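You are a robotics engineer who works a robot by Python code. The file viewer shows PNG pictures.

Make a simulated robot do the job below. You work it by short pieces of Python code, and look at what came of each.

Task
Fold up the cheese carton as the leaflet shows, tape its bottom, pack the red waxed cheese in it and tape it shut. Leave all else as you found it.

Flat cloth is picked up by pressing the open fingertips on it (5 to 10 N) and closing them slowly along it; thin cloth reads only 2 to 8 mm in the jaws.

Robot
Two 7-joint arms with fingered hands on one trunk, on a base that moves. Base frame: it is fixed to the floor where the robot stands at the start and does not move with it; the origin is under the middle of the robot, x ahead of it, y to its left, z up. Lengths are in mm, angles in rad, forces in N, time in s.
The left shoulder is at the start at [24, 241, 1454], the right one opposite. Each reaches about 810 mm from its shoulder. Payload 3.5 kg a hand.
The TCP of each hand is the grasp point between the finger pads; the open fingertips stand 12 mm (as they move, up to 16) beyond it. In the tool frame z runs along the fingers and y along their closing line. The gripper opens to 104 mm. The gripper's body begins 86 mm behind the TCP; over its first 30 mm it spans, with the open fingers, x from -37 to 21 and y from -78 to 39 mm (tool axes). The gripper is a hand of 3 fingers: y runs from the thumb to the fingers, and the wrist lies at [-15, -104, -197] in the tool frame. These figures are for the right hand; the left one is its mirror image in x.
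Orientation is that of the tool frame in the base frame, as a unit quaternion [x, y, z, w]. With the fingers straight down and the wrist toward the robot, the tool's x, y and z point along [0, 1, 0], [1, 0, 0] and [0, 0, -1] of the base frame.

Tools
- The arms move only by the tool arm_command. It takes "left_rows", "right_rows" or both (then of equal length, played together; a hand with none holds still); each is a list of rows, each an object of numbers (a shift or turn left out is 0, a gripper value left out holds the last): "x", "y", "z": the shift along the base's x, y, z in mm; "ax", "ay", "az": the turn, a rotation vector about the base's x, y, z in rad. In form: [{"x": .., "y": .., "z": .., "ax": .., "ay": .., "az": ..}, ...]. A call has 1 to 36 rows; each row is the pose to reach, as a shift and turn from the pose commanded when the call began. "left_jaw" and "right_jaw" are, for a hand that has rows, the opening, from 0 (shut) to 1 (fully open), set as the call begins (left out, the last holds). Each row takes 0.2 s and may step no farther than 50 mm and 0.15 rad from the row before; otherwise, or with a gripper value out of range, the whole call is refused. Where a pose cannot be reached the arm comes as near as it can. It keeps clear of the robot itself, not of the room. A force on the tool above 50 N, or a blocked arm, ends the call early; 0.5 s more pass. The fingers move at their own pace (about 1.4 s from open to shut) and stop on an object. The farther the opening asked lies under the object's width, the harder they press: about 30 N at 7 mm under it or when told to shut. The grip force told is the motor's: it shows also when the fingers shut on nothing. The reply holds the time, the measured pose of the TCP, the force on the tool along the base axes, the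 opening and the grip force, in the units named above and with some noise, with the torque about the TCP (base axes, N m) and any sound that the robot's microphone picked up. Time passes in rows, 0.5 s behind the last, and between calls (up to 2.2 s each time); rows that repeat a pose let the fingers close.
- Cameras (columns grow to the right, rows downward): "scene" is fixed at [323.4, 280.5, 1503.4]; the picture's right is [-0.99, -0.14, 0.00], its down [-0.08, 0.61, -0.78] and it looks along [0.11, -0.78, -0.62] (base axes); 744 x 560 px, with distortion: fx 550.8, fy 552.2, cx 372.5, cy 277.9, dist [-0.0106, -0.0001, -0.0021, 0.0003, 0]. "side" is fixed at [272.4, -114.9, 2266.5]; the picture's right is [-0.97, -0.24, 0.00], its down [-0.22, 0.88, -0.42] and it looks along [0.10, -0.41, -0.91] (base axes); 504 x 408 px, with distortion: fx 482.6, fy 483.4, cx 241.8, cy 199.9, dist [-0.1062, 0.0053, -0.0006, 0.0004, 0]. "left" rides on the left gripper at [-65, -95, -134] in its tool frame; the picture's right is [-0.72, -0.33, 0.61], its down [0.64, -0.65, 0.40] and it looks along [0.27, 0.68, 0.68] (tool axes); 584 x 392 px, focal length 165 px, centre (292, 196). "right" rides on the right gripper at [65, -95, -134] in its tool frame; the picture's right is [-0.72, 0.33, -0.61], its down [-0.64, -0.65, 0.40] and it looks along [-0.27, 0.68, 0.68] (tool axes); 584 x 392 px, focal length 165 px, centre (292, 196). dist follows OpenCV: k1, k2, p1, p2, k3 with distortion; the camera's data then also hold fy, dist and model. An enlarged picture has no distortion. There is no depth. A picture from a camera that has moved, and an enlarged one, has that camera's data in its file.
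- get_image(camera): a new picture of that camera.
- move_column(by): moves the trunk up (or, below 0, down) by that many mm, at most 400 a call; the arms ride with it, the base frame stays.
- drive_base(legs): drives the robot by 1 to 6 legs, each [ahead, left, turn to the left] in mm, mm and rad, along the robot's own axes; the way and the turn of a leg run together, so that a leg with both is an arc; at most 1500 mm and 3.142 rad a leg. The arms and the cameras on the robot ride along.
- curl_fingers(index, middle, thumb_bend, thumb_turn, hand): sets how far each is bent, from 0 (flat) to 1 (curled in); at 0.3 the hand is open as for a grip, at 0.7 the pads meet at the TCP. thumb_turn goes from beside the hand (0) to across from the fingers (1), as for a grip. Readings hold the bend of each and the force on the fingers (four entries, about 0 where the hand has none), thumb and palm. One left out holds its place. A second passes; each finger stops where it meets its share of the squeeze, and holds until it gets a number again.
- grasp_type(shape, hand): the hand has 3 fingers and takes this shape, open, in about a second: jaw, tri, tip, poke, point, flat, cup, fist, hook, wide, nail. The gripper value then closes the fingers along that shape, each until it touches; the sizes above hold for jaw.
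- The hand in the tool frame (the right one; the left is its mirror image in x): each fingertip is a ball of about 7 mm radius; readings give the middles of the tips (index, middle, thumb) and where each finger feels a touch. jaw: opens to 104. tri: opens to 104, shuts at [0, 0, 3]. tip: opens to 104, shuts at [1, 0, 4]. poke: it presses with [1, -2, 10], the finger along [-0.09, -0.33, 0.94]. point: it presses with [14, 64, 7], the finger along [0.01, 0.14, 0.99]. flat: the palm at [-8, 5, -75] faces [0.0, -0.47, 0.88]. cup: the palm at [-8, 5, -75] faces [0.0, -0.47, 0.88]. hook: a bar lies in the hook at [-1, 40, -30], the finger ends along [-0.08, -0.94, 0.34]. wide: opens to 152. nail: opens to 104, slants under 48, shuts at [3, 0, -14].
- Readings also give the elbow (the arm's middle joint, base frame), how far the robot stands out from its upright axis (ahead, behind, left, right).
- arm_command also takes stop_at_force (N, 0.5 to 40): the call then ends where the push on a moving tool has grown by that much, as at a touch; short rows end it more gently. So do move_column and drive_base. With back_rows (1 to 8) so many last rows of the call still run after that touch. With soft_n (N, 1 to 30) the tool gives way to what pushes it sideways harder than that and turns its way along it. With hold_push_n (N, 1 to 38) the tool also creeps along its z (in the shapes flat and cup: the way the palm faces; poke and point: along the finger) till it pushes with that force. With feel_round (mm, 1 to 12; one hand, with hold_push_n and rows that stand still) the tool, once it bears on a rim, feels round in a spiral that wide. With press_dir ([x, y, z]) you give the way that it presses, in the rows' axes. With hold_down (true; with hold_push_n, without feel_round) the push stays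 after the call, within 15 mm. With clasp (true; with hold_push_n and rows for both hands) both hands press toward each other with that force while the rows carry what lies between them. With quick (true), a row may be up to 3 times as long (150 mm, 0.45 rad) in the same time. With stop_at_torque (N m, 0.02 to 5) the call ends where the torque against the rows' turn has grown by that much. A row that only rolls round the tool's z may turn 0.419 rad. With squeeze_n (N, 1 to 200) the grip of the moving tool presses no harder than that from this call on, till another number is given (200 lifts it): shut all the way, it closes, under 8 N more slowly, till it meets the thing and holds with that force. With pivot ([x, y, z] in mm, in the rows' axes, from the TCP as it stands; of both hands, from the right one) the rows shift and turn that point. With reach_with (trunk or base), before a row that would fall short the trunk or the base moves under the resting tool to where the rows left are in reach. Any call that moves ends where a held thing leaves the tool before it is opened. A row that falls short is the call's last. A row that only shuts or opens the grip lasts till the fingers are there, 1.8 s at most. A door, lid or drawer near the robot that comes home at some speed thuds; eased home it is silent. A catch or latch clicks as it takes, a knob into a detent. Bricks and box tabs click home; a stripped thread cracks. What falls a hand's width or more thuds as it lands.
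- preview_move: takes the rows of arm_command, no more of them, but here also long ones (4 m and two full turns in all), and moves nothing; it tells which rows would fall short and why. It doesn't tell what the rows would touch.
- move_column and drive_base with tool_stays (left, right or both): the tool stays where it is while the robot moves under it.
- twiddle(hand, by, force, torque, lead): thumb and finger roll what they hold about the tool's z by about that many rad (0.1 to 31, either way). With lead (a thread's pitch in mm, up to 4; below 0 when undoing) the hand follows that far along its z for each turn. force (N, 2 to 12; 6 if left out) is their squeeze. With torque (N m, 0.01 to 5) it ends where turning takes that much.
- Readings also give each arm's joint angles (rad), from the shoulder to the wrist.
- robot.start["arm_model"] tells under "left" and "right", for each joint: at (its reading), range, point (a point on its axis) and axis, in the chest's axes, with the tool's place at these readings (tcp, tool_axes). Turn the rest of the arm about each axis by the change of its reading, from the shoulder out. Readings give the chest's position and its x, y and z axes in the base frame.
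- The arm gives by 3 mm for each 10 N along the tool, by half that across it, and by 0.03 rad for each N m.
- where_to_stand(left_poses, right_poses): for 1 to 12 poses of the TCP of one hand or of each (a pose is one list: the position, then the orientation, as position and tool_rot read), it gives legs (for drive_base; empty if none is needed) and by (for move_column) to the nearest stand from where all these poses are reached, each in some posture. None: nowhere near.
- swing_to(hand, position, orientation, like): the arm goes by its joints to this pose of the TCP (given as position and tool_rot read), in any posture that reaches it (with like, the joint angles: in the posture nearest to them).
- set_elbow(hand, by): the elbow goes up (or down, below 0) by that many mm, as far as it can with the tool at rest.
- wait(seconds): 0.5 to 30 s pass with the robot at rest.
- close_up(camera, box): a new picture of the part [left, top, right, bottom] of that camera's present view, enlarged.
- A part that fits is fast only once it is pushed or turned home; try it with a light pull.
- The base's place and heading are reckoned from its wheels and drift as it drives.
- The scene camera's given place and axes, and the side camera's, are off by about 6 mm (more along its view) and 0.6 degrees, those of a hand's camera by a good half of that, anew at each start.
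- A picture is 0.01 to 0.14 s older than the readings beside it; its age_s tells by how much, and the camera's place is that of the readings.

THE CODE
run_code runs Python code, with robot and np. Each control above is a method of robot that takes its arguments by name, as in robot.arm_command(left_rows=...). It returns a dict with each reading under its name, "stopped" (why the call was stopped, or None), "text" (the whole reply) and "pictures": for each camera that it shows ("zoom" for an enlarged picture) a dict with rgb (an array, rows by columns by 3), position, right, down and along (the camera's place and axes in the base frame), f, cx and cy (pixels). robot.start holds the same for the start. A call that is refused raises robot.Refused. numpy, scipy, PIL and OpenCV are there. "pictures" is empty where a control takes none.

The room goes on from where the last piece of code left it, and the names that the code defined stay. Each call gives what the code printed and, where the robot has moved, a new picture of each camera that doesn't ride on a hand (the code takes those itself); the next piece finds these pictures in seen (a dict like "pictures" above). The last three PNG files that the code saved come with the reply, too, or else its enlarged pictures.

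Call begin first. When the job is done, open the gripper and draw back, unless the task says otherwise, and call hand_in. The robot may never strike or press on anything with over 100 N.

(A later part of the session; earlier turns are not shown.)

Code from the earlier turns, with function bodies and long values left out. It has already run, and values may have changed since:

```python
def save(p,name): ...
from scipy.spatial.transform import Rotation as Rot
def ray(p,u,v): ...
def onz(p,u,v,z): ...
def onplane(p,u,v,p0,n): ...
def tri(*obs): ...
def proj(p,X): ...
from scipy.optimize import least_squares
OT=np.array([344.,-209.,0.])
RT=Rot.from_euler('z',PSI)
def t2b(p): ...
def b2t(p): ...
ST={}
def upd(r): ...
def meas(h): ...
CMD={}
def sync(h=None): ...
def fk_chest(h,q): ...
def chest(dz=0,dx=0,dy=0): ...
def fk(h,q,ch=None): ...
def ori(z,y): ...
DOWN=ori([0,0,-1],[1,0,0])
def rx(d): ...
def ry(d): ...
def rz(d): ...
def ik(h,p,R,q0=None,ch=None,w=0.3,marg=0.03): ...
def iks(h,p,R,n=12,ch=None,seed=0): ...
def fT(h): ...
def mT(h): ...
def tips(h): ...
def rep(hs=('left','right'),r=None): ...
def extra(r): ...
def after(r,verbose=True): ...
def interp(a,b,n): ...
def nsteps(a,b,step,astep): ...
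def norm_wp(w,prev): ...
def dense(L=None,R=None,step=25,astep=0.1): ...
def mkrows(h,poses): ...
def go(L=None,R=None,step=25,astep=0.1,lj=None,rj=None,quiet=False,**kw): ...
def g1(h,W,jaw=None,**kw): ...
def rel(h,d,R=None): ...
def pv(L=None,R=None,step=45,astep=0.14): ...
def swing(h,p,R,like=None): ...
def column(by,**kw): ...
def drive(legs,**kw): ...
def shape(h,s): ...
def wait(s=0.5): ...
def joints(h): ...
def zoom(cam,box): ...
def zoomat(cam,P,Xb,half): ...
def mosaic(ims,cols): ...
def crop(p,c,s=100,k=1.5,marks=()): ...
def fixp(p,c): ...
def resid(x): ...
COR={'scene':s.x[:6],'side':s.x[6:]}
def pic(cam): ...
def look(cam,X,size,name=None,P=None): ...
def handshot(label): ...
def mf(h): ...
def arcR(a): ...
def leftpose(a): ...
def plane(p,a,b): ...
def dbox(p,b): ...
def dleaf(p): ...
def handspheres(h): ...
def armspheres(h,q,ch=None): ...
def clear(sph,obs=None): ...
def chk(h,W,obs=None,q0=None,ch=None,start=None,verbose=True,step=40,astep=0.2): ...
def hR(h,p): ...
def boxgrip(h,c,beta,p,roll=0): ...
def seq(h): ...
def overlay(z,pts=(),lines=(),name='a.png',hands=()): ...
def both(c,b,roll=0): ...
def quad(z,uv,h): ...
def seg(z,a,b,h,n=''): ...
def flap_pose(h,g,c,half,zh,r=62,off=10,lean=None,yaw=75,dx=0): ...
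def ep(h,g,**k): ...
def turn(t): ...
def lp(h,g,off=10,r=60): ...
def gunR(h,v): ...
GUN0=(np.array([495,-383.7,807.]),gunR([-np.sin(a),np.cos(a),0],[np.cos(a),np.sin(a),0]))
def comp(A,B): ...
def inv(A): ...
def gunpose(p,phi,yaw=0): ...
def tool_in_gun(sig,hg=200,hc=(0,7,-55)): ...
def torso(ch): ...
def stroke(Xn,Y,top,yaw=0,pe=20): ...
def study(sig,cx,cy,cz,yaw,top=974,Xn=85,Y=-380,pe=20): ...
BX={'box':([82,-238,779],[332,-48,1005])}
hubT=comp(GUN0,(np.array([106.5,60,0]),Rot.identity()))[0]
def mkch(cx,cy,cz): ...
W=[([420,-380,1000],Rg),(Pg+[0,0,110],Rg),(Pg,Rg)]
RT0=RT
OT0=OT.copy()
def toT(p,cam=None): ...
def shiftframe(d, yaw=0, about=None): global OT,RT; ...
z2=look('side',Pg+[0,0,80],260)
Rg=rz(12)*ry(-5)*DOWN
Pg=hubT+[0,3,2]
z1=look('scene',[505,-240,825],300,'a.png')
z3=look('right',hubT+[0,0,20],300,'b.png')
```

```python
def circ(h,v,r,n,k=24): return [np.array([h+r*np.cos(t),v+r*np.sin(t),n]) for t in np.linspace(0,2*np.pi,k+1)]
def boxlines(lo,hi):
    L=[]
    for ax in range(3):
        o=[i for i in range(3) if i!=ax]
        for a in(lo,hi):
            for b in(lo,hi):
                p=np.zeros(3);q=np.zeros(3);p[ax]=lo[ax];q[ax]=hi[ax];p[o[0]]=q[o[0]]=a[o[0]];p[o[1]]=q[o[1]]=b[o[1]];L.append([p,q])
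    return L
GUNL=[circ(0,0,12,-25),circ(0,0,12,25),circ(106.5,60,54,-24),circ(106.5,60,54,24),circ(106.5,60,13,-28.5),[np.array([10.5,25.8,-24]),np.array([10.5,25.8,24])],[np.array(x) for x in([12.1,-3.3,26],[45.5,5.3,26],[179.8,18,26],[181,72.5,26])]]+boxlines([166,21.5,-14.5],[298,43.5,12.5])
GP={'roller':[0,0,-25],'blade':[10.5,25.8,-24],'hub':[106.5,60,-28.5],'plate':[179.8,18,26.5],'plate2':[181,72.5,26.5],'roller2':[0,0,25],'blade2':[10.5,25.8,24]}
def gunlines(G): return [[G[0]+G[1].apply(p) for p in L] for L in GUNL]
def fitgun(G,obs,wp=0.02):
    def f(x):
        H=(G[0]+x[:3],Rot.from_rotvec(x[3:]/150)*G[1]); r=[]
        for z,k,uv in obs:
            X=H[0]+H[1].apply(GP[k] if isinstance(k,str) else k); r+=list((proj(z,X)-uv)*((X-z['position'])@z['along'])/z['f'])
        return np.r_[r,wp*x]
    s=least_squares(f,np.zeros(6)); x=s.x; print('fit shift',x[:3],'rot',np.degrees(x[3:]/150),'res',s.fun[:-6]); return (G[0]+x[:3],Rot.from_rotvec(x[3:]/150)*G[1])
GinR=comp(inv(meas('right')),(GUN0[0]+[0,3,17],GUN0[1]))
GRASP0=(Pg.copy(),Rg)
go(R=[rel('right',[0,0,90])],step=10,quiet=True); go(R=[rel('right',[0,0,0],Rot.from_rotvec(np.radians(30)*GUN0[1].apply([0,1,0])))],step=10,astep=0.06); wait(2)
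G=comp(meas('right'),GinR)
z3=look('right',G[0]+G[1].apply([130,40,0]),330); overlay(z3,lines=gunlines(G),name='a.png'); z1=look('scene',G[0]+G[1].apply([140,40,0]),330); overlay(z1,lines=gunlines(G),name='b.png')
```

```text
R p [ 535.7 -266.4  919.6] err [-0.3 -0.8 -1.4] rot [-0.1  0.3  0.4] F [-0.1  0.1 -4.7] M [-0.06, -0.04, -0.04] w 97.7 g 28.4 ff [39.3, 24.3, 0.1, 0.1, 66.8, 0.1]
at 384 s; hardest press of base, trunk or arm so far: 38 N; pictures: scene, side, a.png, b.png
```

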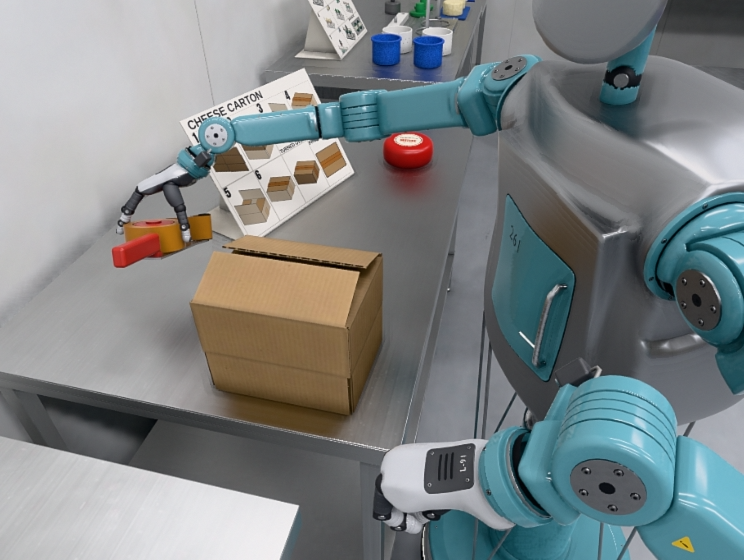

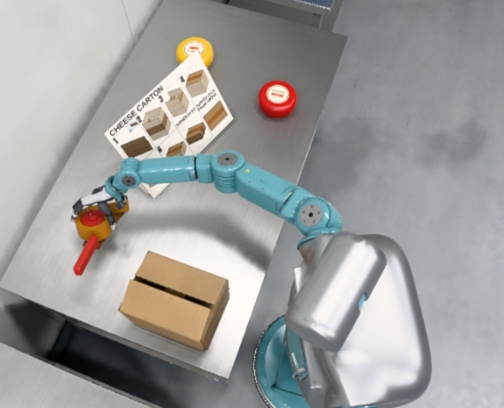

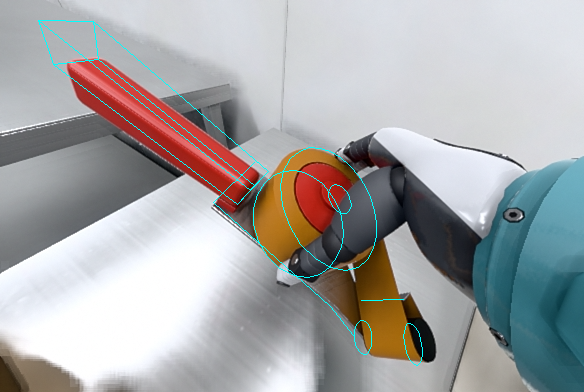

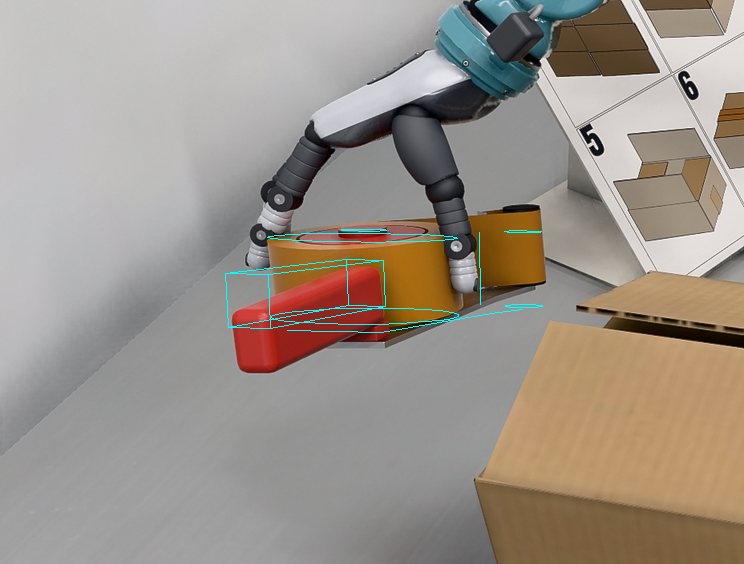

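```python
for i in range(3):
    print(ST['right_gripper_width'],ST['right_bend'],ST['right_fingertips'],ST.get('right_touch'),ST['right_finger forces']); wait(1)
z2=look('side',G[0]+G[1].apply([140,40,0]),330); overlay(z2,lines=gunlines(G),name='a.png',hands=['right'])
z1=look('scene',G[0]+G[1].apply([106,60,0]),160,'b.png')
```

```text
97.7 [0.27, 0.32, 0.35, 0.96] [[7.0, 64.6, -0.3], [-11.0, 55.6, 5.2], [1.0, -61.0, 1.6]] [[7.9, 56.4, -14.2], [-10.8, 53.7, 5.4], [2.9, -48.7, -27.3]] [39.2, 24.3, 0.0, 0.0, 66.9, 0.1]
97.7 [0.27, 0.32, 0.35, 0.96] [[7.0, 64.6, -0.3], [-11.0, 55.6, 5.2], [1.0, -61.0, 1.6]] [[8.1, 56.7, -15.1], [-11.1, 53.4, 4.6], [2.2, -48.9, -27.6]] [39.2, 24.3, 0.1, 0.0, 66.7, 0.0]
97.7 [0.27, 0.32, 0.35, 0.96] [[7.0, 64.6, -0.3], [-11.0, 55.6, 5.2], [1.0, -61.0, 1.6]] [[7.8, 56.2, -12.7], [-11.5, 53.5, 5.1], [2.2, -48.5, -26.7]] [39.3, 24.2, 0.0, 0.0, 66.9, 0.1]
at 387 s; hardest press of base, trunk or arm so far: 38 N; pictures: scene, side, a.png, b.png
```

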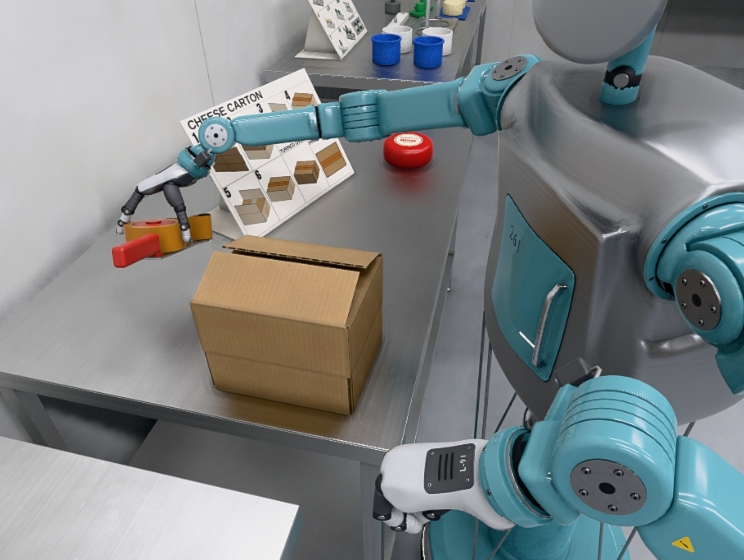

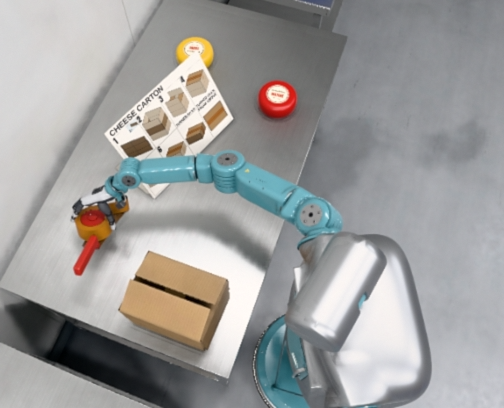

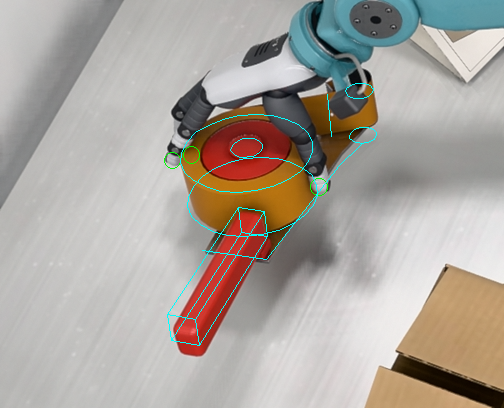

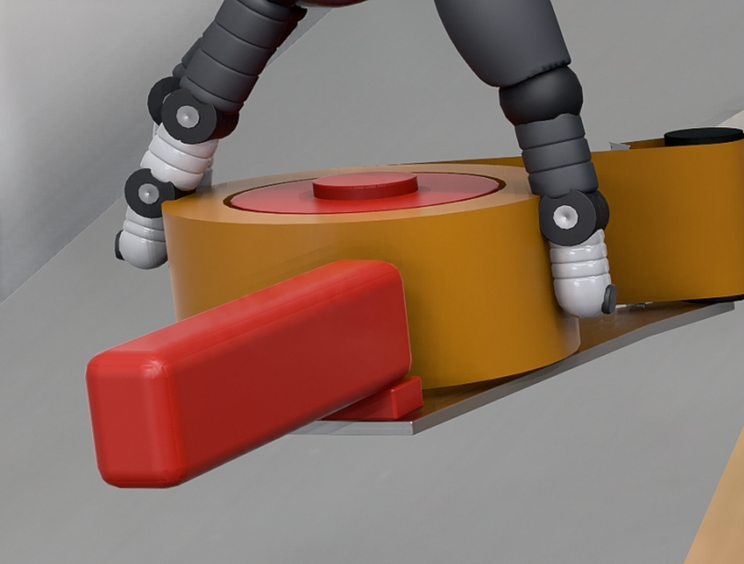

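```python
W=[([500,-300,1010],rx(30)*Rg),([370,-370,1100],rx(50)*ry(-5)*DOWN)]
chk('right',W,BX); pv(R=W); go(R=W,step=12,astep=0.06)
column(100); drive([[0,0,-0.45]]); rep()
HUBP=np.array([215,-260,1210.]); Ghand=gunpose([0,0,0],90); Ghand=(HUBP-Ghand[1].apply([106.5,60,0]),Ghand[1])
GinR=comp(GinR,comp((np.array([106.5,60,-20]),ry(-7)),(np.array([-106.5,-60,20]),Rot.identity())))
TR=comp(Ghand,inv(GinR)); print(TR[0],TR[1].as_matrix().round(2).tolist())
chk('right',[TR],BX); pv(R=[TR])
```

```text
r [ 500. -300. 1010.] err 0.0 marg 1.15 j4 [(110, 'cam', 'box'), (128, 'w2', 'leaflet')] elb [ 139. -561. 1134.]
r [ 370. -370. 1100.] err 0.0 marg 0.57 j4 [(156, 'knuck', 'leaflet'), (162, 'palm', 'leaflet')] elb [   8. -664. 1230.]
PV 7 every row is in reach
right fingertips at the last pose, as now bent (base frame): [[740.0, -618.0, 1108.0], [732.0, -625.0, 1091.0], [616.0, -602.0, 1096.0]]
R p [ 369.3 -370.6 1099.4] err [-0.7 -0.6 -0.6] rot [-0.   0.4  0.5] F [-0.4  0.6 -4.1] M [-0.06, -0.06, 0.01] w 97.6 g 27.8 ff [35.3, 25.7, 0.0, 0.0, 61.3, 0.0]
chest [-242.1 -185.5 1292.2]
chest [-240.7 -197.8 1293.4] [60.9, -380.7, -0.088]
L p [ 106.2   90.9 1120. ] err [0. 0. 0.] rot [0. 0. 0.] F [ 0.2 -0.1 -0.2] M [-0.02, 0.01, 0.01] w 0.0 g 10.2 ff [0.0, 0.0, 0.1, 0.0, 0.1, 0.0]
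R p [ 233.  -628.7 1198.8] err [0. 0. 0.] rot [0. 0. 0.] F [ 0.7  1.  -4.4] M [-0.03, -0.04, 0.02] w 97.6 g 28.2 ff [34.8, 24.8, 0.1, 0.0, 59.6, 0.0]
[ 214.9 -264.5 1212.7] [[-0.04, 1.0, 0.08], [-0.12, -0.09, 0.99], [0.99, 0.03, 0.12]]
r [ 214.9 -264.5 1212.7] err 0.0 marg 0.41 j4 [(197, 'w2', 'box'), (197, 'w3', 'box')] elb [ -99. -636. 1097.]
PV 9 every row is in reach
right fingertips at the last pose, as now bent (base frame): [[593.0, -503.0, 1222.0], [589.0, -497.0, 1204.0], [474.0, -481.0, 1212.0]]
at 396 s; hardest press of base, trunk or arm so far: 38 N; pictures: scene, side
```

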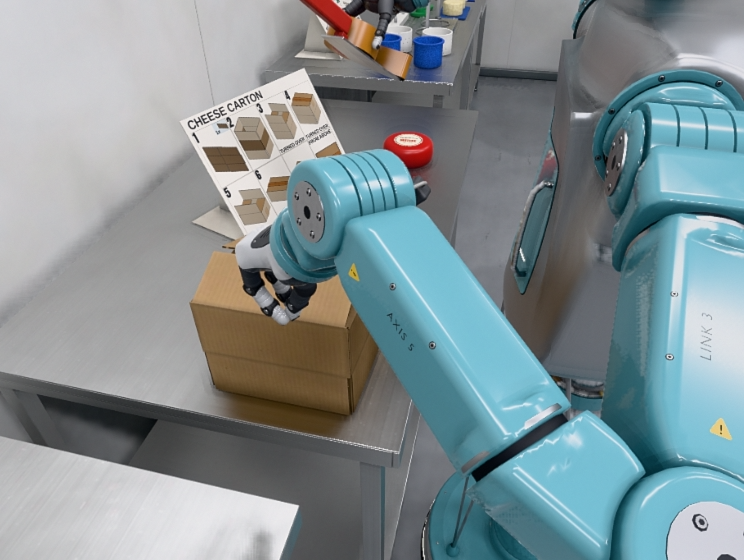

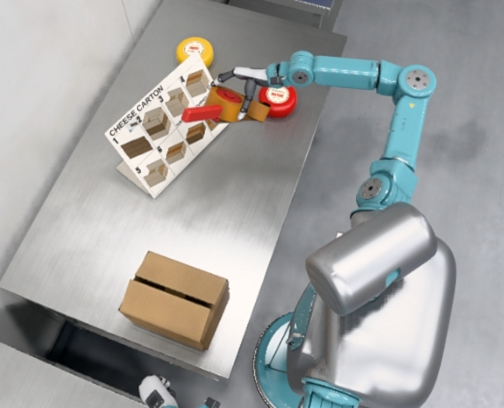

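```python
HUBP=np.array([265,-330,1120.]); Ghand=gunpose([0,0,0],90); Ghand=(HUBP-Ghand[1].apply([106.5,60,0]),Ghand[1]); TR=comp(Ghand,inv(GinR))
go(L=[([70,130,1020],rx(-15)*rz(-20)*DOWN)],quiet=True)
go(R=[TR],step=12,astep=0.06); wait(1); G=comp(meas('right'),GinR); C=G[0]+G[1].apply([145,40,0])
z1=look('scene',C,340); overlay(z1,lines=gunlines(G),name='a.png'); z2=look('side',C,300); overlay(z2,lines=gunlines(G),name='b.png'); z3=look('right',C,330); overlay(z3,lines=gunlines(G),name='c.png')
```

```text
R p [ 263.4 -332.9 1123.8] err [-1.5  1.6  1.1] rot [ 0.  -0.1 -0.1] F [ 0.5 -1.1 -3.6] M [-0.04, 0.01, 0.0] w 97.6 g 28.0 ff [34.4, 24.1, 0.0, 0.0, 59.4, 0.0]
at 404 s; hardest press of base, trunk or arm so far: 38 N; pictures: scene, side, a.png, b.png, c.png
```

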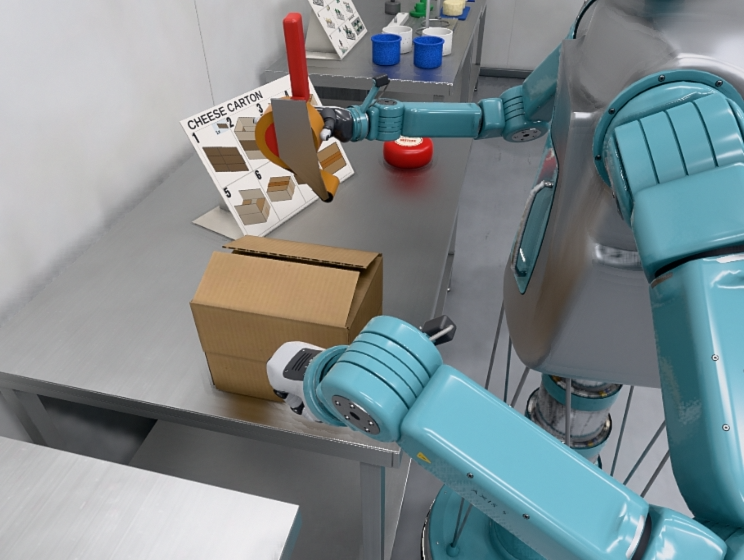

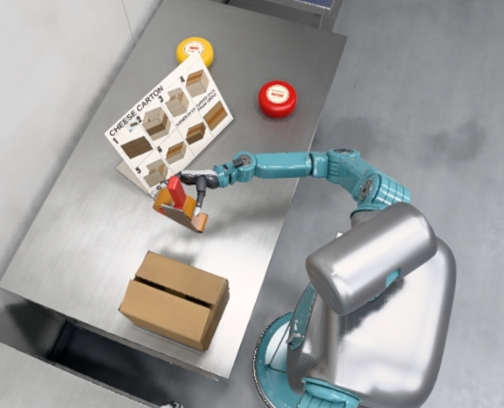

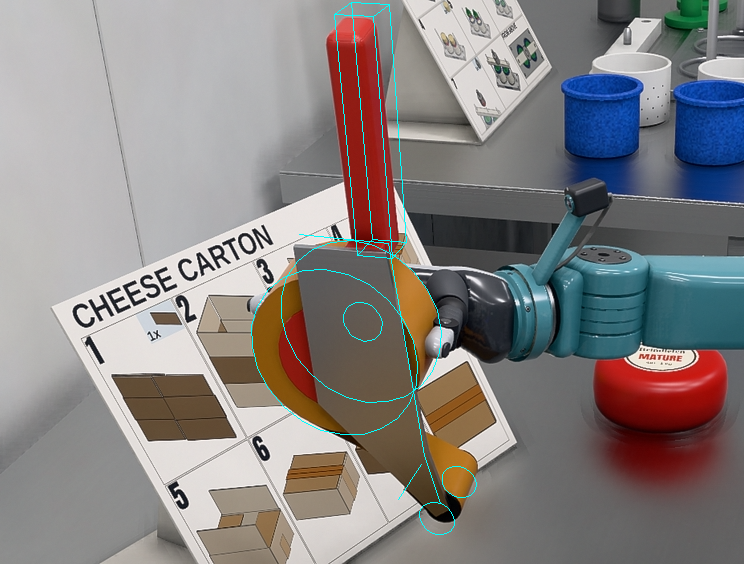

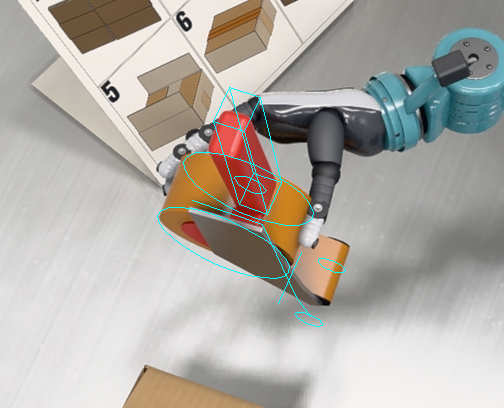

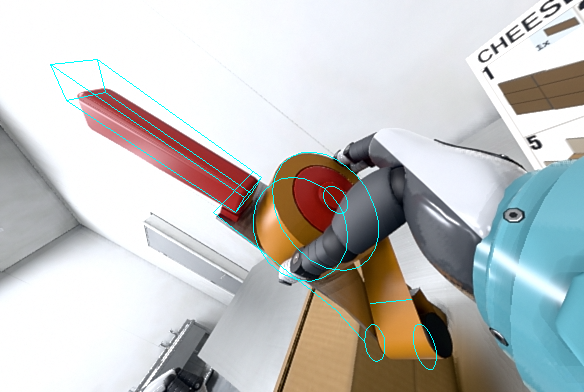

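```python
GP['hend']=[298,32.5,-1]
G=fitgun(G,[(z1,'plate',(393,257)),(z1,'plate2',(295,246)),(z1,'hend',(351,27)),(z1,'roller2',(446,507)),(z2,'plate',(262,229)),(z2,'plate2',(189,210)),(z2,'hend',(230,122)),(z2,'roller',(336,244)),(z3,'roller',(437,336)),(z3,'blade',(415,289)),(z3,'plate',(218,215))])
print(G[0],G[1].as_matrix().round(2).tolist())
# left tool in gun frame: x=-h, y=v, z=w=-n
RLG=Rot.from_matrix(np.array([[-1,0,0],[0,1,0],[0,0,-1.]]).T)
def left_in_gun(hg=213,hc=(0,10,-52)): return (np.array([hg,32.5,-1])-RLG.apply(hc),RLG)
TL=comp(G,left_in_gun()); preL=comp(G,left_in_gun(hc=(0,5,60)))
W=[([130,-20,1170],rx(-50)*DOWN),preL,TL]
chk('left',W,BX); pv(L=W); print([(np.round(q,2).tolist(),e.round().tolist(),round(m,2)) for q,e,m in iks('left',*TL,n=6)])
```

```text
fit shift [  2.4 -14.6  -0.3] rot [-4.6  0.2  6.3] res [-2.2 -3.8  1.3 -0.4  0.  -5.2 -1.   2.3  0.5 -0.4  0.6  1.5 -2.3  2.3 -3.2  3.2  2.7  0.2  5.4  1.1 -1.7  1.1]
[ 206.1 -342.9 1014.7] [[-0.0, 0.99, -0.11], [0.08, 0.11, 0.99], [1.0, -0.01, -0.08]]
l [ 130.  -20. 1170.] err 0.0 marg 0.12 j4 [(187, 'knuck', 'box'), (206, 'knuck', 'nb')] elb [-149.  276. 1113.]
l [ 226.9 -264.7 1222.2] err 0.0 marg 0.39 j2 [(69, 'fore', 'box'), (70, 'fore', 'box')] elb [ -89.   28. 1020.]
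l [ 234.3 -376.2 1231. ] err 0.0 marg 0.09 j2 [(64, 'fore', 'box'), (71, 'fore', 'box')] elb [ -83.  -63. 1044.]
PV 15 every row is in reach
left fingertips at the last pose, as now bent (base frame): [[547.0, -609.0, 1237.0], [546.0, -611.0, 1220.0], [541.0, -607.0, 1230.0]]
[([0.53, -0.26, -0.59, 1.75, 0.29, -0.65, 1.46], [-73.0, -49.0, 1045.0], np.float64(0.14)), ([0.56, -0.21, -0.64, 1.75, 0.26, -0.63, 1.56], [-63.0, -36.0, 1046.0], np.float64(0.19)), ([0.45, -0.37, -0.49, 1.75, -2.79, 0.7, -1.9], [-94.0, -79.0, 1046.0], np.float64(0.03)), ([0.45, -0.37, -0.49, 1.75, -2.79, 0.7, -1.9], [-94.0, -79.0, 1046.0], np.float64(0.03)), ([0.86, 0.07, -1.0, 1.75, -0.05, -0.58, 2.34], [4.0, 41.0, 1090.0], np.float64(0.47)), ([0.51, -0.28, -0.57, 1.75, -2.83, 0.66, -1.74], [-78.0, -56.0, 1044.0], np.float64(0.03))]
at 404 s; hardest press of base, trunk or arm so far: 38 N; pictures: scene, side
```

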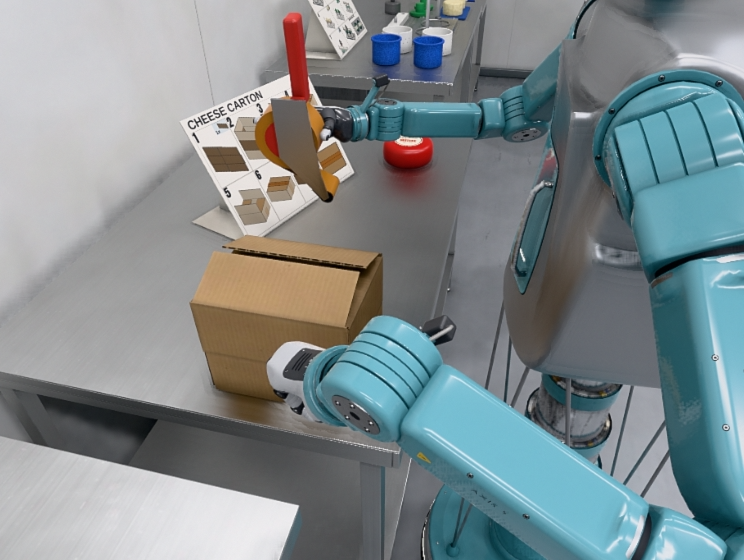

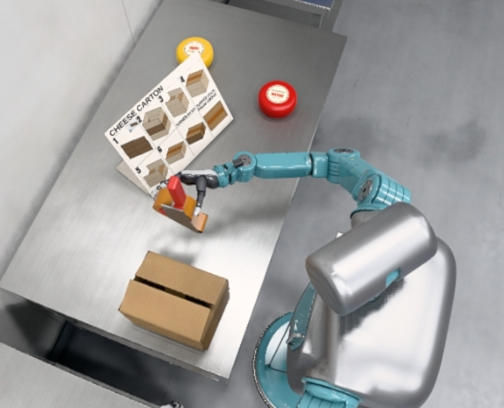

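```python
GinR=comp(inv(meas('right')),G)
HUBP=np.array([270,-280,1150.]); Ghand=gunpose([0,0,0],90); Ghand=(HUBP-Ghand[1].apply([106.5,60,0]),Ghand[1]); TR=comp(Ghand,inv(GinR))
go(R=[TR],step=12,astep=0.05); G=comp(meas('right'),GinR)
shape('left','jaw')
preL=comp(G,left_in_gun(hc=(0,8,35)))
W=[([140,30,1170],rx(-50)*DOWN),comp(G,left_in_gun(hc=(0,8,90))),preL]; pv(L=W); go(L=W,step=20); wait(.5); joints('left')
C=G[0]+G[1].apply([200,40,0])
z1=look('scene',C,240); overlay(z1,lines=gunlines(G),name='a.png',hands=['left']); z2=look('side',C,240); overlay(z2,lines=gunlines(G),name='b.png',hands=['left']); z3=look('left',C,300); overlay(z3,lines=gunlines(G),name='c.png')
```

```text
R p [ 268.2 -285.6 1154.9] err [ 0.8 -0.6  1.5] rot [ 0.  -0.1  0.2] F [ 0.5  0.6 -3.9] M [0.02, -0.02, 0.02] w 97.6 g 28.0 ff [34.2, 24.0, 0.1, 0.0, 59.1, 0.0]
PV 14 every row is in reach
left fingertips at the last pose, as now bent (base frame): [[612.0, -485.0, 1264.0], [613.0, -486.0, 1247.0], [497.0, -474.0, 1258.0]]
L p [ 236.3 -248.2 1258.4] err [ 1.2 -1.5  0.5] rot [ 0. -0. -0.] F [-0.3 -0.2 -0.2] M [0.0, -0.03, -0.01] w 103.2 g 0.1 ff [0.0, 0.0, 0.1, 0.1, 0.0, 0.1]
left [0.69, 0.21, -0.52, 1.97, 0.79, -0.78, 1.47] margin [1.84, 0.61, 2.05, 0.54, 2.07, 1.23, 1.53] elbow [ -26.2   94.  1065.5]
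at 413 s; hardest press of base, trunk or arm so far: 38 N; pictures: scene, side, a.png, b.png, c.png
```

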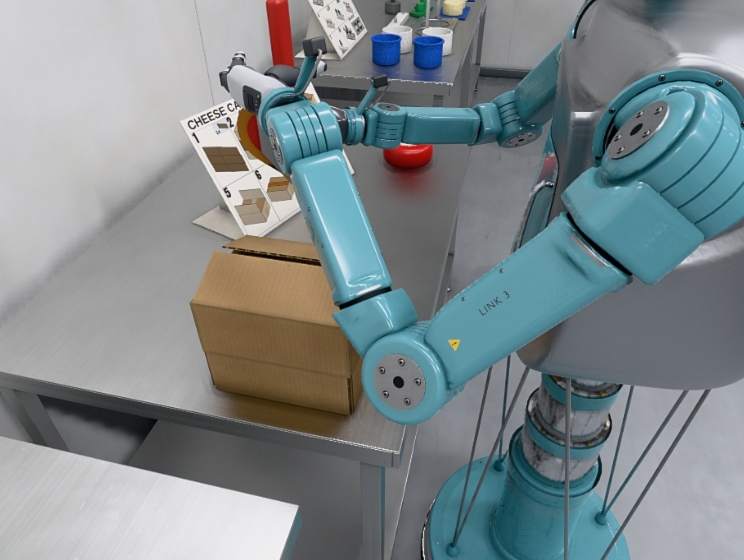

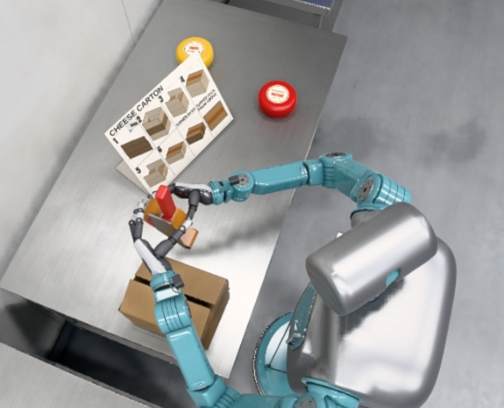

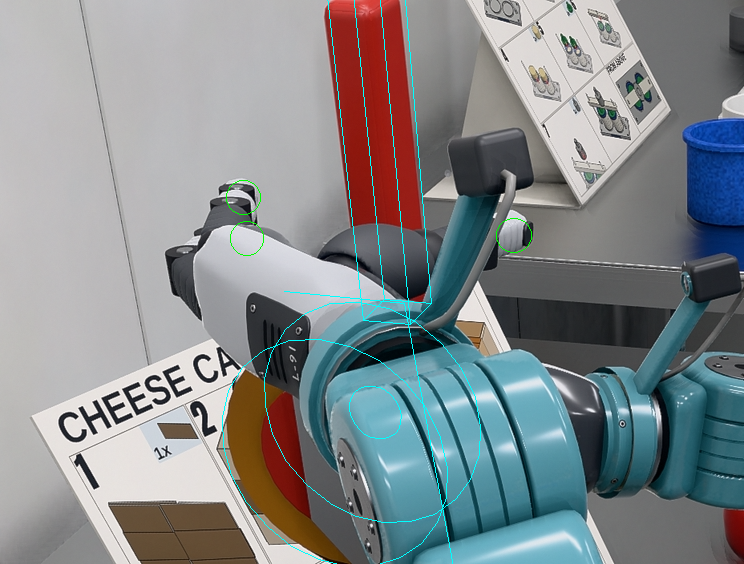

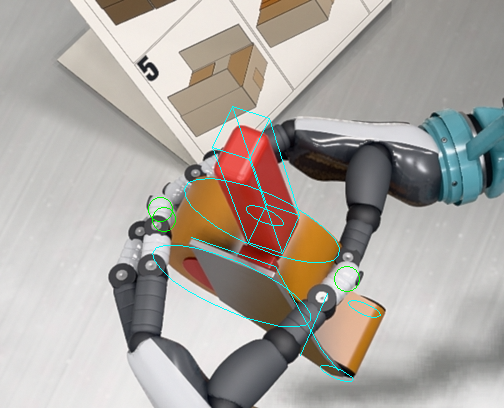

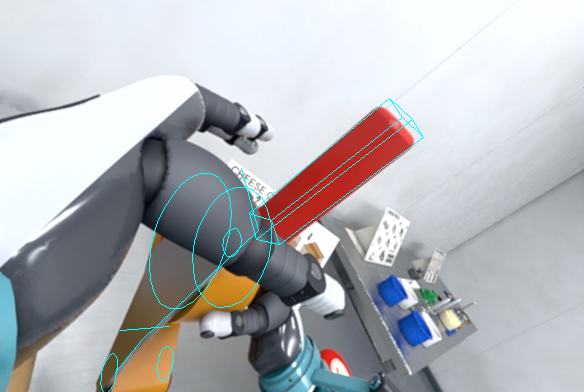

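```python
go(L=[comp(G,left_in_gun(hc=(0,10,-30)))],step=8,stop_at_force=3)
go(L=[comp(G,left_in_gun(hc=(0,10,-62)))],step=2,stop_at_force=2); wait(.5); rep(); print(ST.get('left_touch'),comp(inv(meas('left')),comp(G,(np.array([213,32.5,-1]),Rot.identity())))[0])
z2=look('side',C,160,'a.png'); z3=look('right',C,200,'b.png')
```

```text
L p [ 235.  -310.9 1257. ] err [ 1.7  0.8 -0.9] rot [ 0. -0. -0.] F [ 0.5 -0.2  0.5] M [-0.03, 0.03, -0.02] w 103.2 g 0.0 ff [0.1, 0.1, 0.0, 0.1, 0.0, 0.0]
  !! stopped in row 14 (left hand): the force on the tool changed by as much as was asked; the commanded pose now lies on the row's line, as far along as the tool got
  STOPPED stopped in row 14 (left hand): the force on the tool changed by as much as was asked; the commanded pose now lies on the row's line, as far along as the tool got
L p [ 236.  -335.3 1257.3] err [0. 0. 0.] rot [0. 0. 0.] F [-0.1  1.2  1.3] M [0.03, 0.0, -0.01] w 103.2 g 0.1 ff [0.0, 0.0, 0.0, 0.0, 0.0, 1.5]
L p [ 235.9 -335.3 1257.2] err [-0.1 -0.  -0.1] rot [0. 0. 0.] F [-0.   2.2  0.9] M [0.02, -0.03, 0.01] w 103.2 g 0.0 ff [0.0, 0.0, 0.1, 0.0, 0.0, 1.4]
R p [ 267.7 -286.7 1154.7] err [ 0.3 -1.6  1.3] rot [ 0.2 -0.3  0.3] F [ 0.1 -1.4 -4.9] M [0.18, -0.06, 0.05] w 97.6 g 28.3 ff [34.3, 23.9, 0.0, 0.1, 58.5, 0.0]
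[None, [10.2, 20.8, 0.1], None] [ -0.6   7.7 -53.6]
at 420 s; hardest press of base, trunk or arm so far: 38 N; pictures: scene, side, a.png, b.png
```

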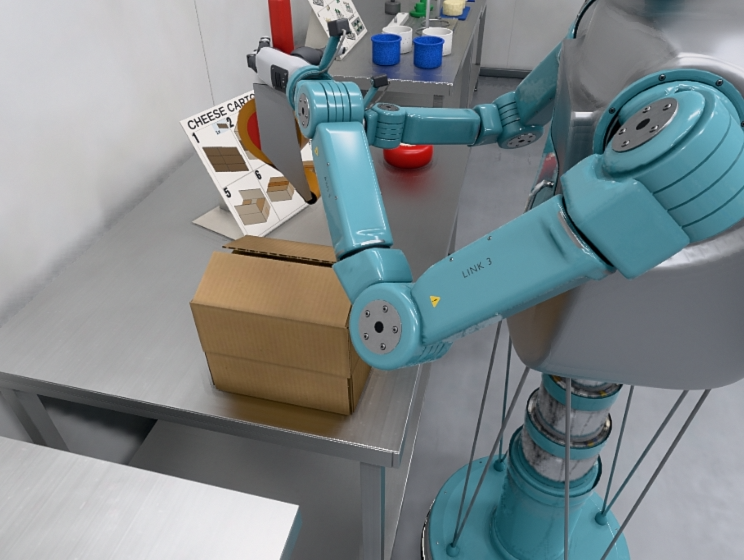

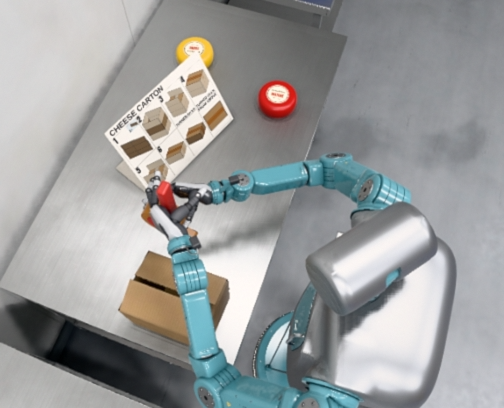

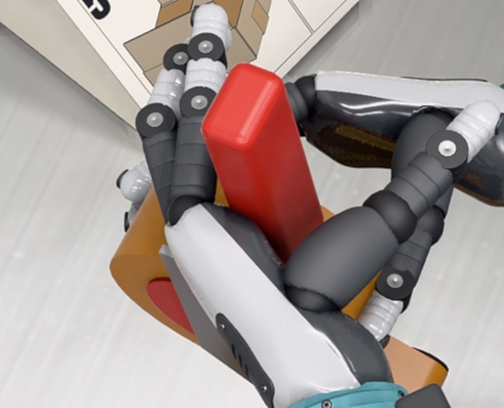

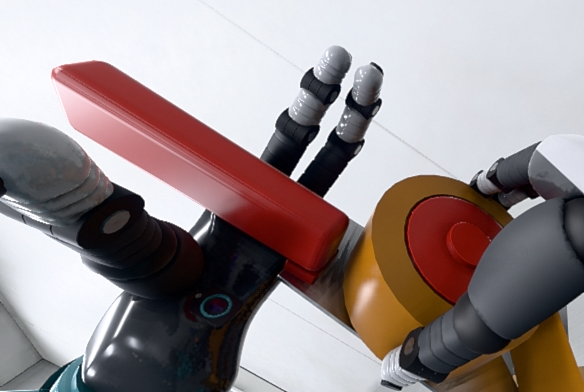

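```python
def upd(r):
    for k in ('left_touch','right_touch'): 
        if 'left_position' in r: ST.pop(k,None)
    for k,v in r.items():
        if k!='pictures': ST[k]=v
    return r
def curl(h,**k):
    r=after(robot.curl_fingers(hand=h,**k)); wait(.6); print('bend',ST[h+'_bend'],'tips',ST[h+'_fingertips'],'ff',ST[h+'_finger forces'],'touch',ST.get(h+'_touch'),'g',ST[h+'_gripper_force'],'F',mf('left'),mf('right'),'M',np.round(mT(h),2).tolist())
curl('left',index=0.7,middle=0.7); curl('left',index=0.85,middle=0.85); curl('left',index=1.0,middle=1.0)
z2=look('side',C,160,'a.png'); z3=look('right',C,200,'b.png')
```

```text
bend [0.61, 0.5, 0.33, 0.97] tips [[-6.6, 13.7, 6.8], [12.9, 30.9, 7.7], [0.6, -60.0, 2.0]] ff [0.1, 0.0, 0.1, 0.0, 0.0, 1.3] touch None g 0.6 F [0.5 1.2 0.9] [-0.6 -1.4 -4.3] M [0.04, 0.0, 0.01]
bend [0.76, 0.77, 0.3, 0.97] tips [[-4.4, -5.8, -4.8], [10.5, -5.6, -9.4], [-1.0, -59.3, 1.2]] ff [0.5, 0.0, 0.0, 0.0, 0.0, 1.5] touch [[-6.7, 17.5, -38.5], None, None] g 1.3 F [0.5 1.6 0.4] [-0.7 -1.5 -4.7] M [0.07, -0.0, 0.02]
bend [0.8, 0.89, 0.33, 0.98] tips [[-3.7, -13.3, -11.8], [10.1, -20.7, -33.6], [-1.0, -59.3, 1.2]] ff [2.8, 0.0, 0.0, 0.0, 0.0, 2.3] touch [[-8.8, 14.4, -40.4], None, None] g 2.7 F [1.9 1.8 0.2] [-1.8 -1.1 -4.5] M [-0.0, 0.02, -0.02]
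at 425 s; hardest press of base, trunk or arm so far: 38 N; pictures: scene, side, a.png, b.png
```

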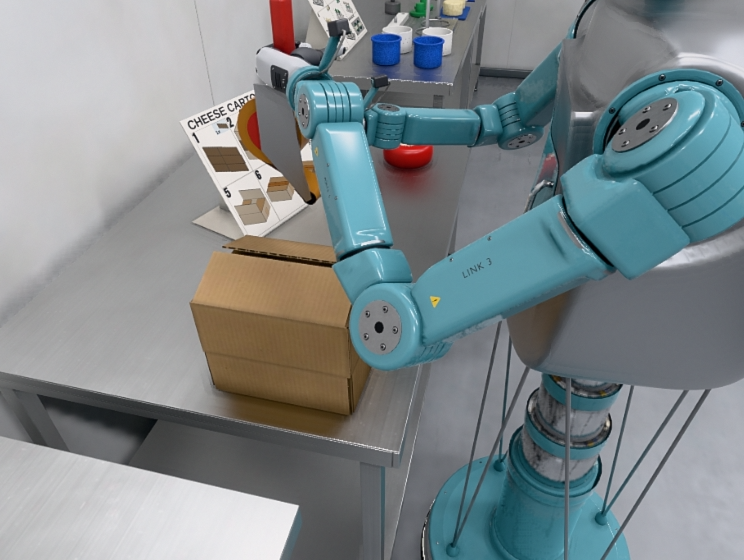

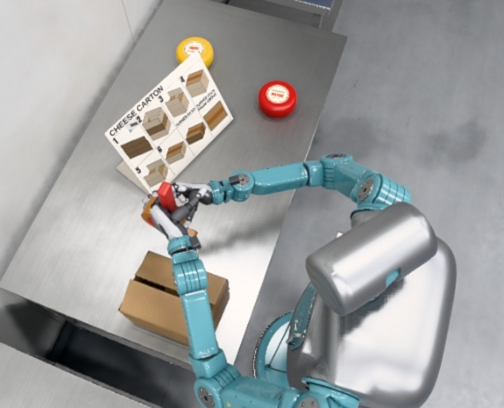

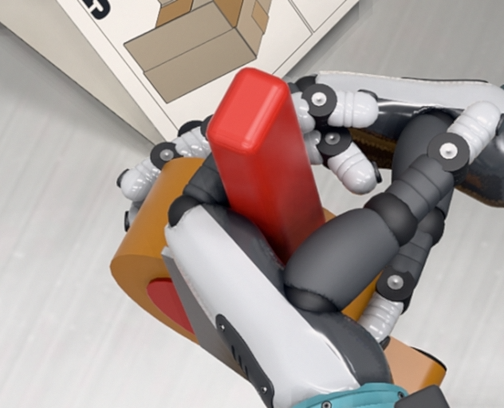

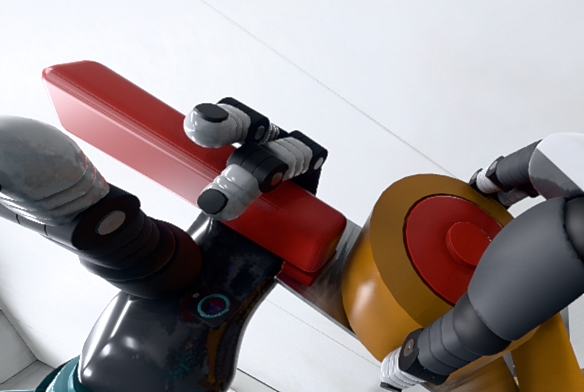

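```python
curl('left',thumb_bend=0.55,thumb_turn=0.85); curl('left',thumb_bend=0.75); curl('left',thumb_bend=1.0); wait(1); curl('left',index=1.0,middle=1.0,thumb_bend=1.0)
z2=look('side',C,160,'a.png'); z3=look('right',C,200,'b.png')
```

```text
bend [0.8, 0.93, 0.46, 0.93] tips [[-3.7, -13.3, -11.8], [8.3, -17.4, -45.6], [-16.7, -28.9, 3.3]] ff [3.1, 1.8, 0.0, 0.0, 0.0, 3.2] touch [[-9.9, 13.9, -39.7], [9.3, -8.5, -41.3], None] g 4.4 F [1.9 1.4 0.5] [-1.7 -0.9 -4.2] M [-0.02, 0.01, 0.02]
bend [0.79, 0.93, 0.78, 0.93] tips [[-4.1, -13.2, -12.1], [8.3, -17.4, -45.6], [-21.9, -3.3, 0.3]] ff [2.1, 1.7, 0.0, 0.1, 0.0, 2.8] touch [[-9.5, 13.7, -40.2], [9.1, -7.0, -41.1], None] g 3.5 F [ 1.3  1.  -0.1] [-1.3 -1.  -4.3] M [0.01, 0.04, -0.02]
bend [0.79, 0.93, 0.93, 0.93] tips [[-4.1, -12.2, -11.4], [8.3, -17.4, -45.6], [-25.4, 15.9, -11.2]] ff [6.0, 1.0, 0.1, 0.0, 14.5, 8.0] touch [[-9.4, 16.3, -41.1], [10.5, 16.2, -39.5], [-12.8, -6.2, -40.9]] g 14.4 F [0.5 1.4 0. ] [-0.5 -1.2 -3.9] M [0.07, -0.12, 0.01]
bend [0.79, 0.94, 0.92, 0.94] tips [[-4.0, -10.8, -11.7], [10.6, -15.8, -46.1], [-24.2, 17.0, -10.9]] ff [1.7, 2.3, 0.1, 0.0, 9.5, 7.5] touch [[-9.5, 15.8, -40.4], [10.0, -6.2, -40.8], [-13.6, -4.9, -39.6]] g 10.6 F [0.5 0.7 0. ] [-0.2 -1.2 -3.6] M [-0.03, -0.03, 0.0]
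at 433 s; hardest press of base, trunk or arm so far: 38 N; pictures: scene, side, a.png, b.png
```

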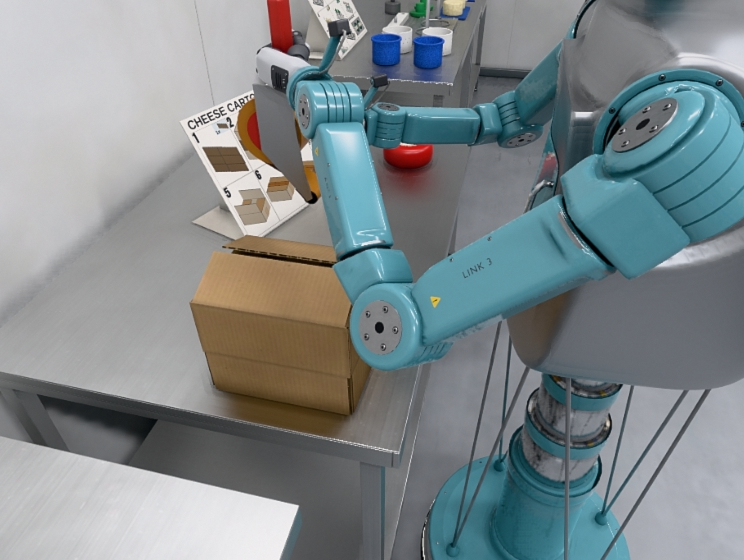

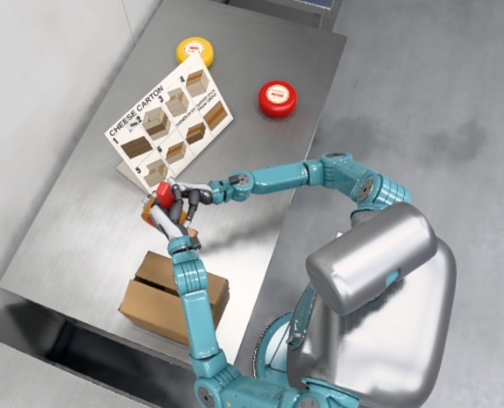

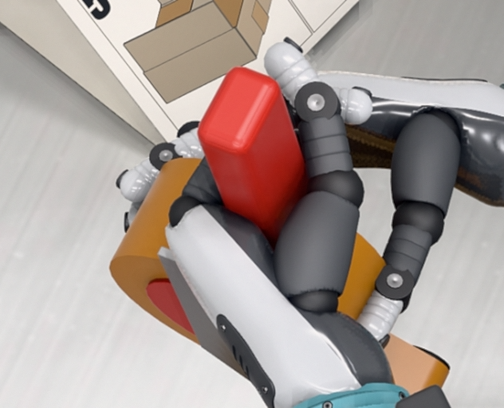

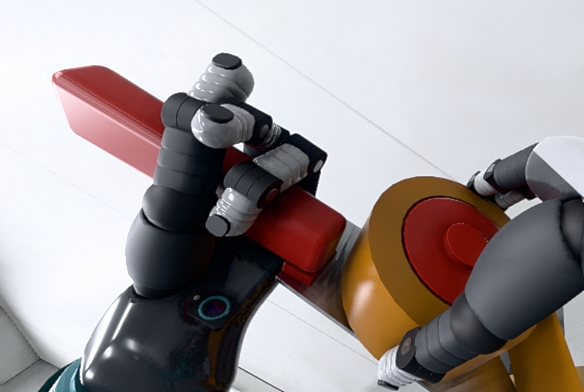

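```python
go(L=[None]*2,squeeze_n=200,quiet=True)
curl('left',index=1.0,middle=1.0,thumb_bend=1.0); wait(1); curl('left',index=1.0,middle=1.0,thumb_bend=1.0); rep()
```

```text
bend [0.81, 0.96, 0.93, 0.84] tips [[-4.8, -13.0, -17.6], [8.6, -12.5, -51.1], [-22.3, 24.3, -21.5]] ff [5.7, 10.4, 0.1, 0.1, 24.6, 24.1] touch [[-8.7, 17.8, -41.1], [10.1, -4.3, -41.7], [-17.1, -4.1, -42.0]] g 32.1 F [ 0.5  1.3 -0.1] [-0.2 -1.6 -3.2] M [0.03, -0.25, -0.01]
bend [0.83, 0.97, 0.94, 0.85] tips [[-4.9, -13.9, -21.1], [9.1, -11.9, -51.6], [-18.6, 24.8, -21.3]] ff [4.4, 19.9, 0.0, 0.1, 38.5, 27.4] touch [[-8.6, 17.4, -42.1], [10.0, -4.3, -42.7], [-13.8, -0.9, -36.3]] g 45.5 F [-1.4 -0.1  0.5] [ 1.3 -0.5 -4.6] M [-0.06, -0.08, -0.02]
L p [ 234.4 -335.6 1257.2] err [-1.6 -0.3 -0.1] rot [-0.3 -0.3 -0.2] F [-1.1 -0.6  0.3] M [-0.06, -0.08, -0.02] w 26.1 g 45.5 ff [4.4, 19.9, 0.0, 0.1, 38.5, 27.4]
R p [ 268.  -286.2 1154.4] err [ 0.6 -1.2  1. ] rot [0.1 0.1 0.4] F [ 1.4  0.3 -4.1] M [0.03, 0.19, 0.06] w 97.6 g 28.2 ff [34.2, 23.1, 0.0, 0.1, 56.4, 0.0]
at 438 s; hardest press of base, trunk or arm so far: 38 N; pictures: scene, side
```

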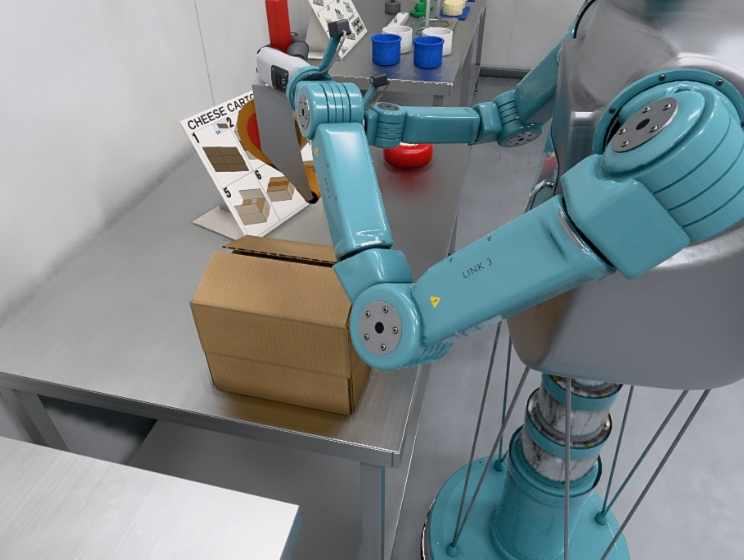

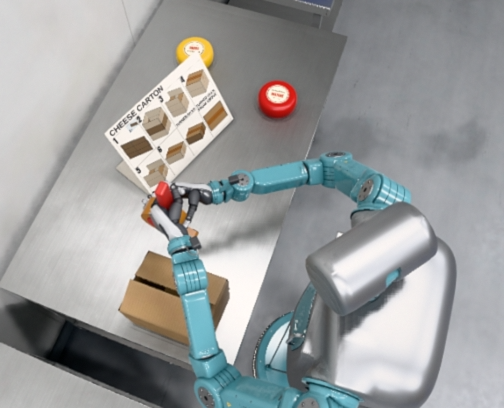

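```python
HANDOVER=dict(L=CMD['left'],R=CMD['right'],chest=chest()[0])
go(R=[None]*8,rj=1.0); wait(1); print(mf('left'),np.round(mT('left'),2).tolist(),ST['left_finger forces'])
go(R=[(CMD['right'][0]+CMD['right'][1].apply([0,0,-70]),None)],step=12,quiet=True); wait(1)
GinL=comp(inv(meas('left')),G); C=G[0]+G[1].apply([145,40,0])
z1=look('scene',C,340); overlay(z1,lines=gunlines(G),name='a.png'); z2=look('side',C,260); overlay(z2,lines=gunlines(G),name='b.png'); z3=look('right',C,380); overlay(z3,lines=gunlines(G),name='c.png')
```

```text
R p [ 266.5 -285.4 1154. ] err [-0.9 -0.4  0.6] rot [ 0.  -0.1  0.2] F [0.3 0.1 0.3] M [-0.01, -0.06, -0.04] w 151.6 g 0.0 ff [0.1, 0.1, 0.0, 0.1, 0.0, 0.1]
[ 0.  -0.2  0.1] [-0.25, 0.14, 0.02] [5.2, 20.6, 0.0, 0.0, 38.4, 28.8]
at 445 s; hardest press of base, trunk or arm so far: 38 N; pictures: scene, side, a.png, b.png, c.png
```

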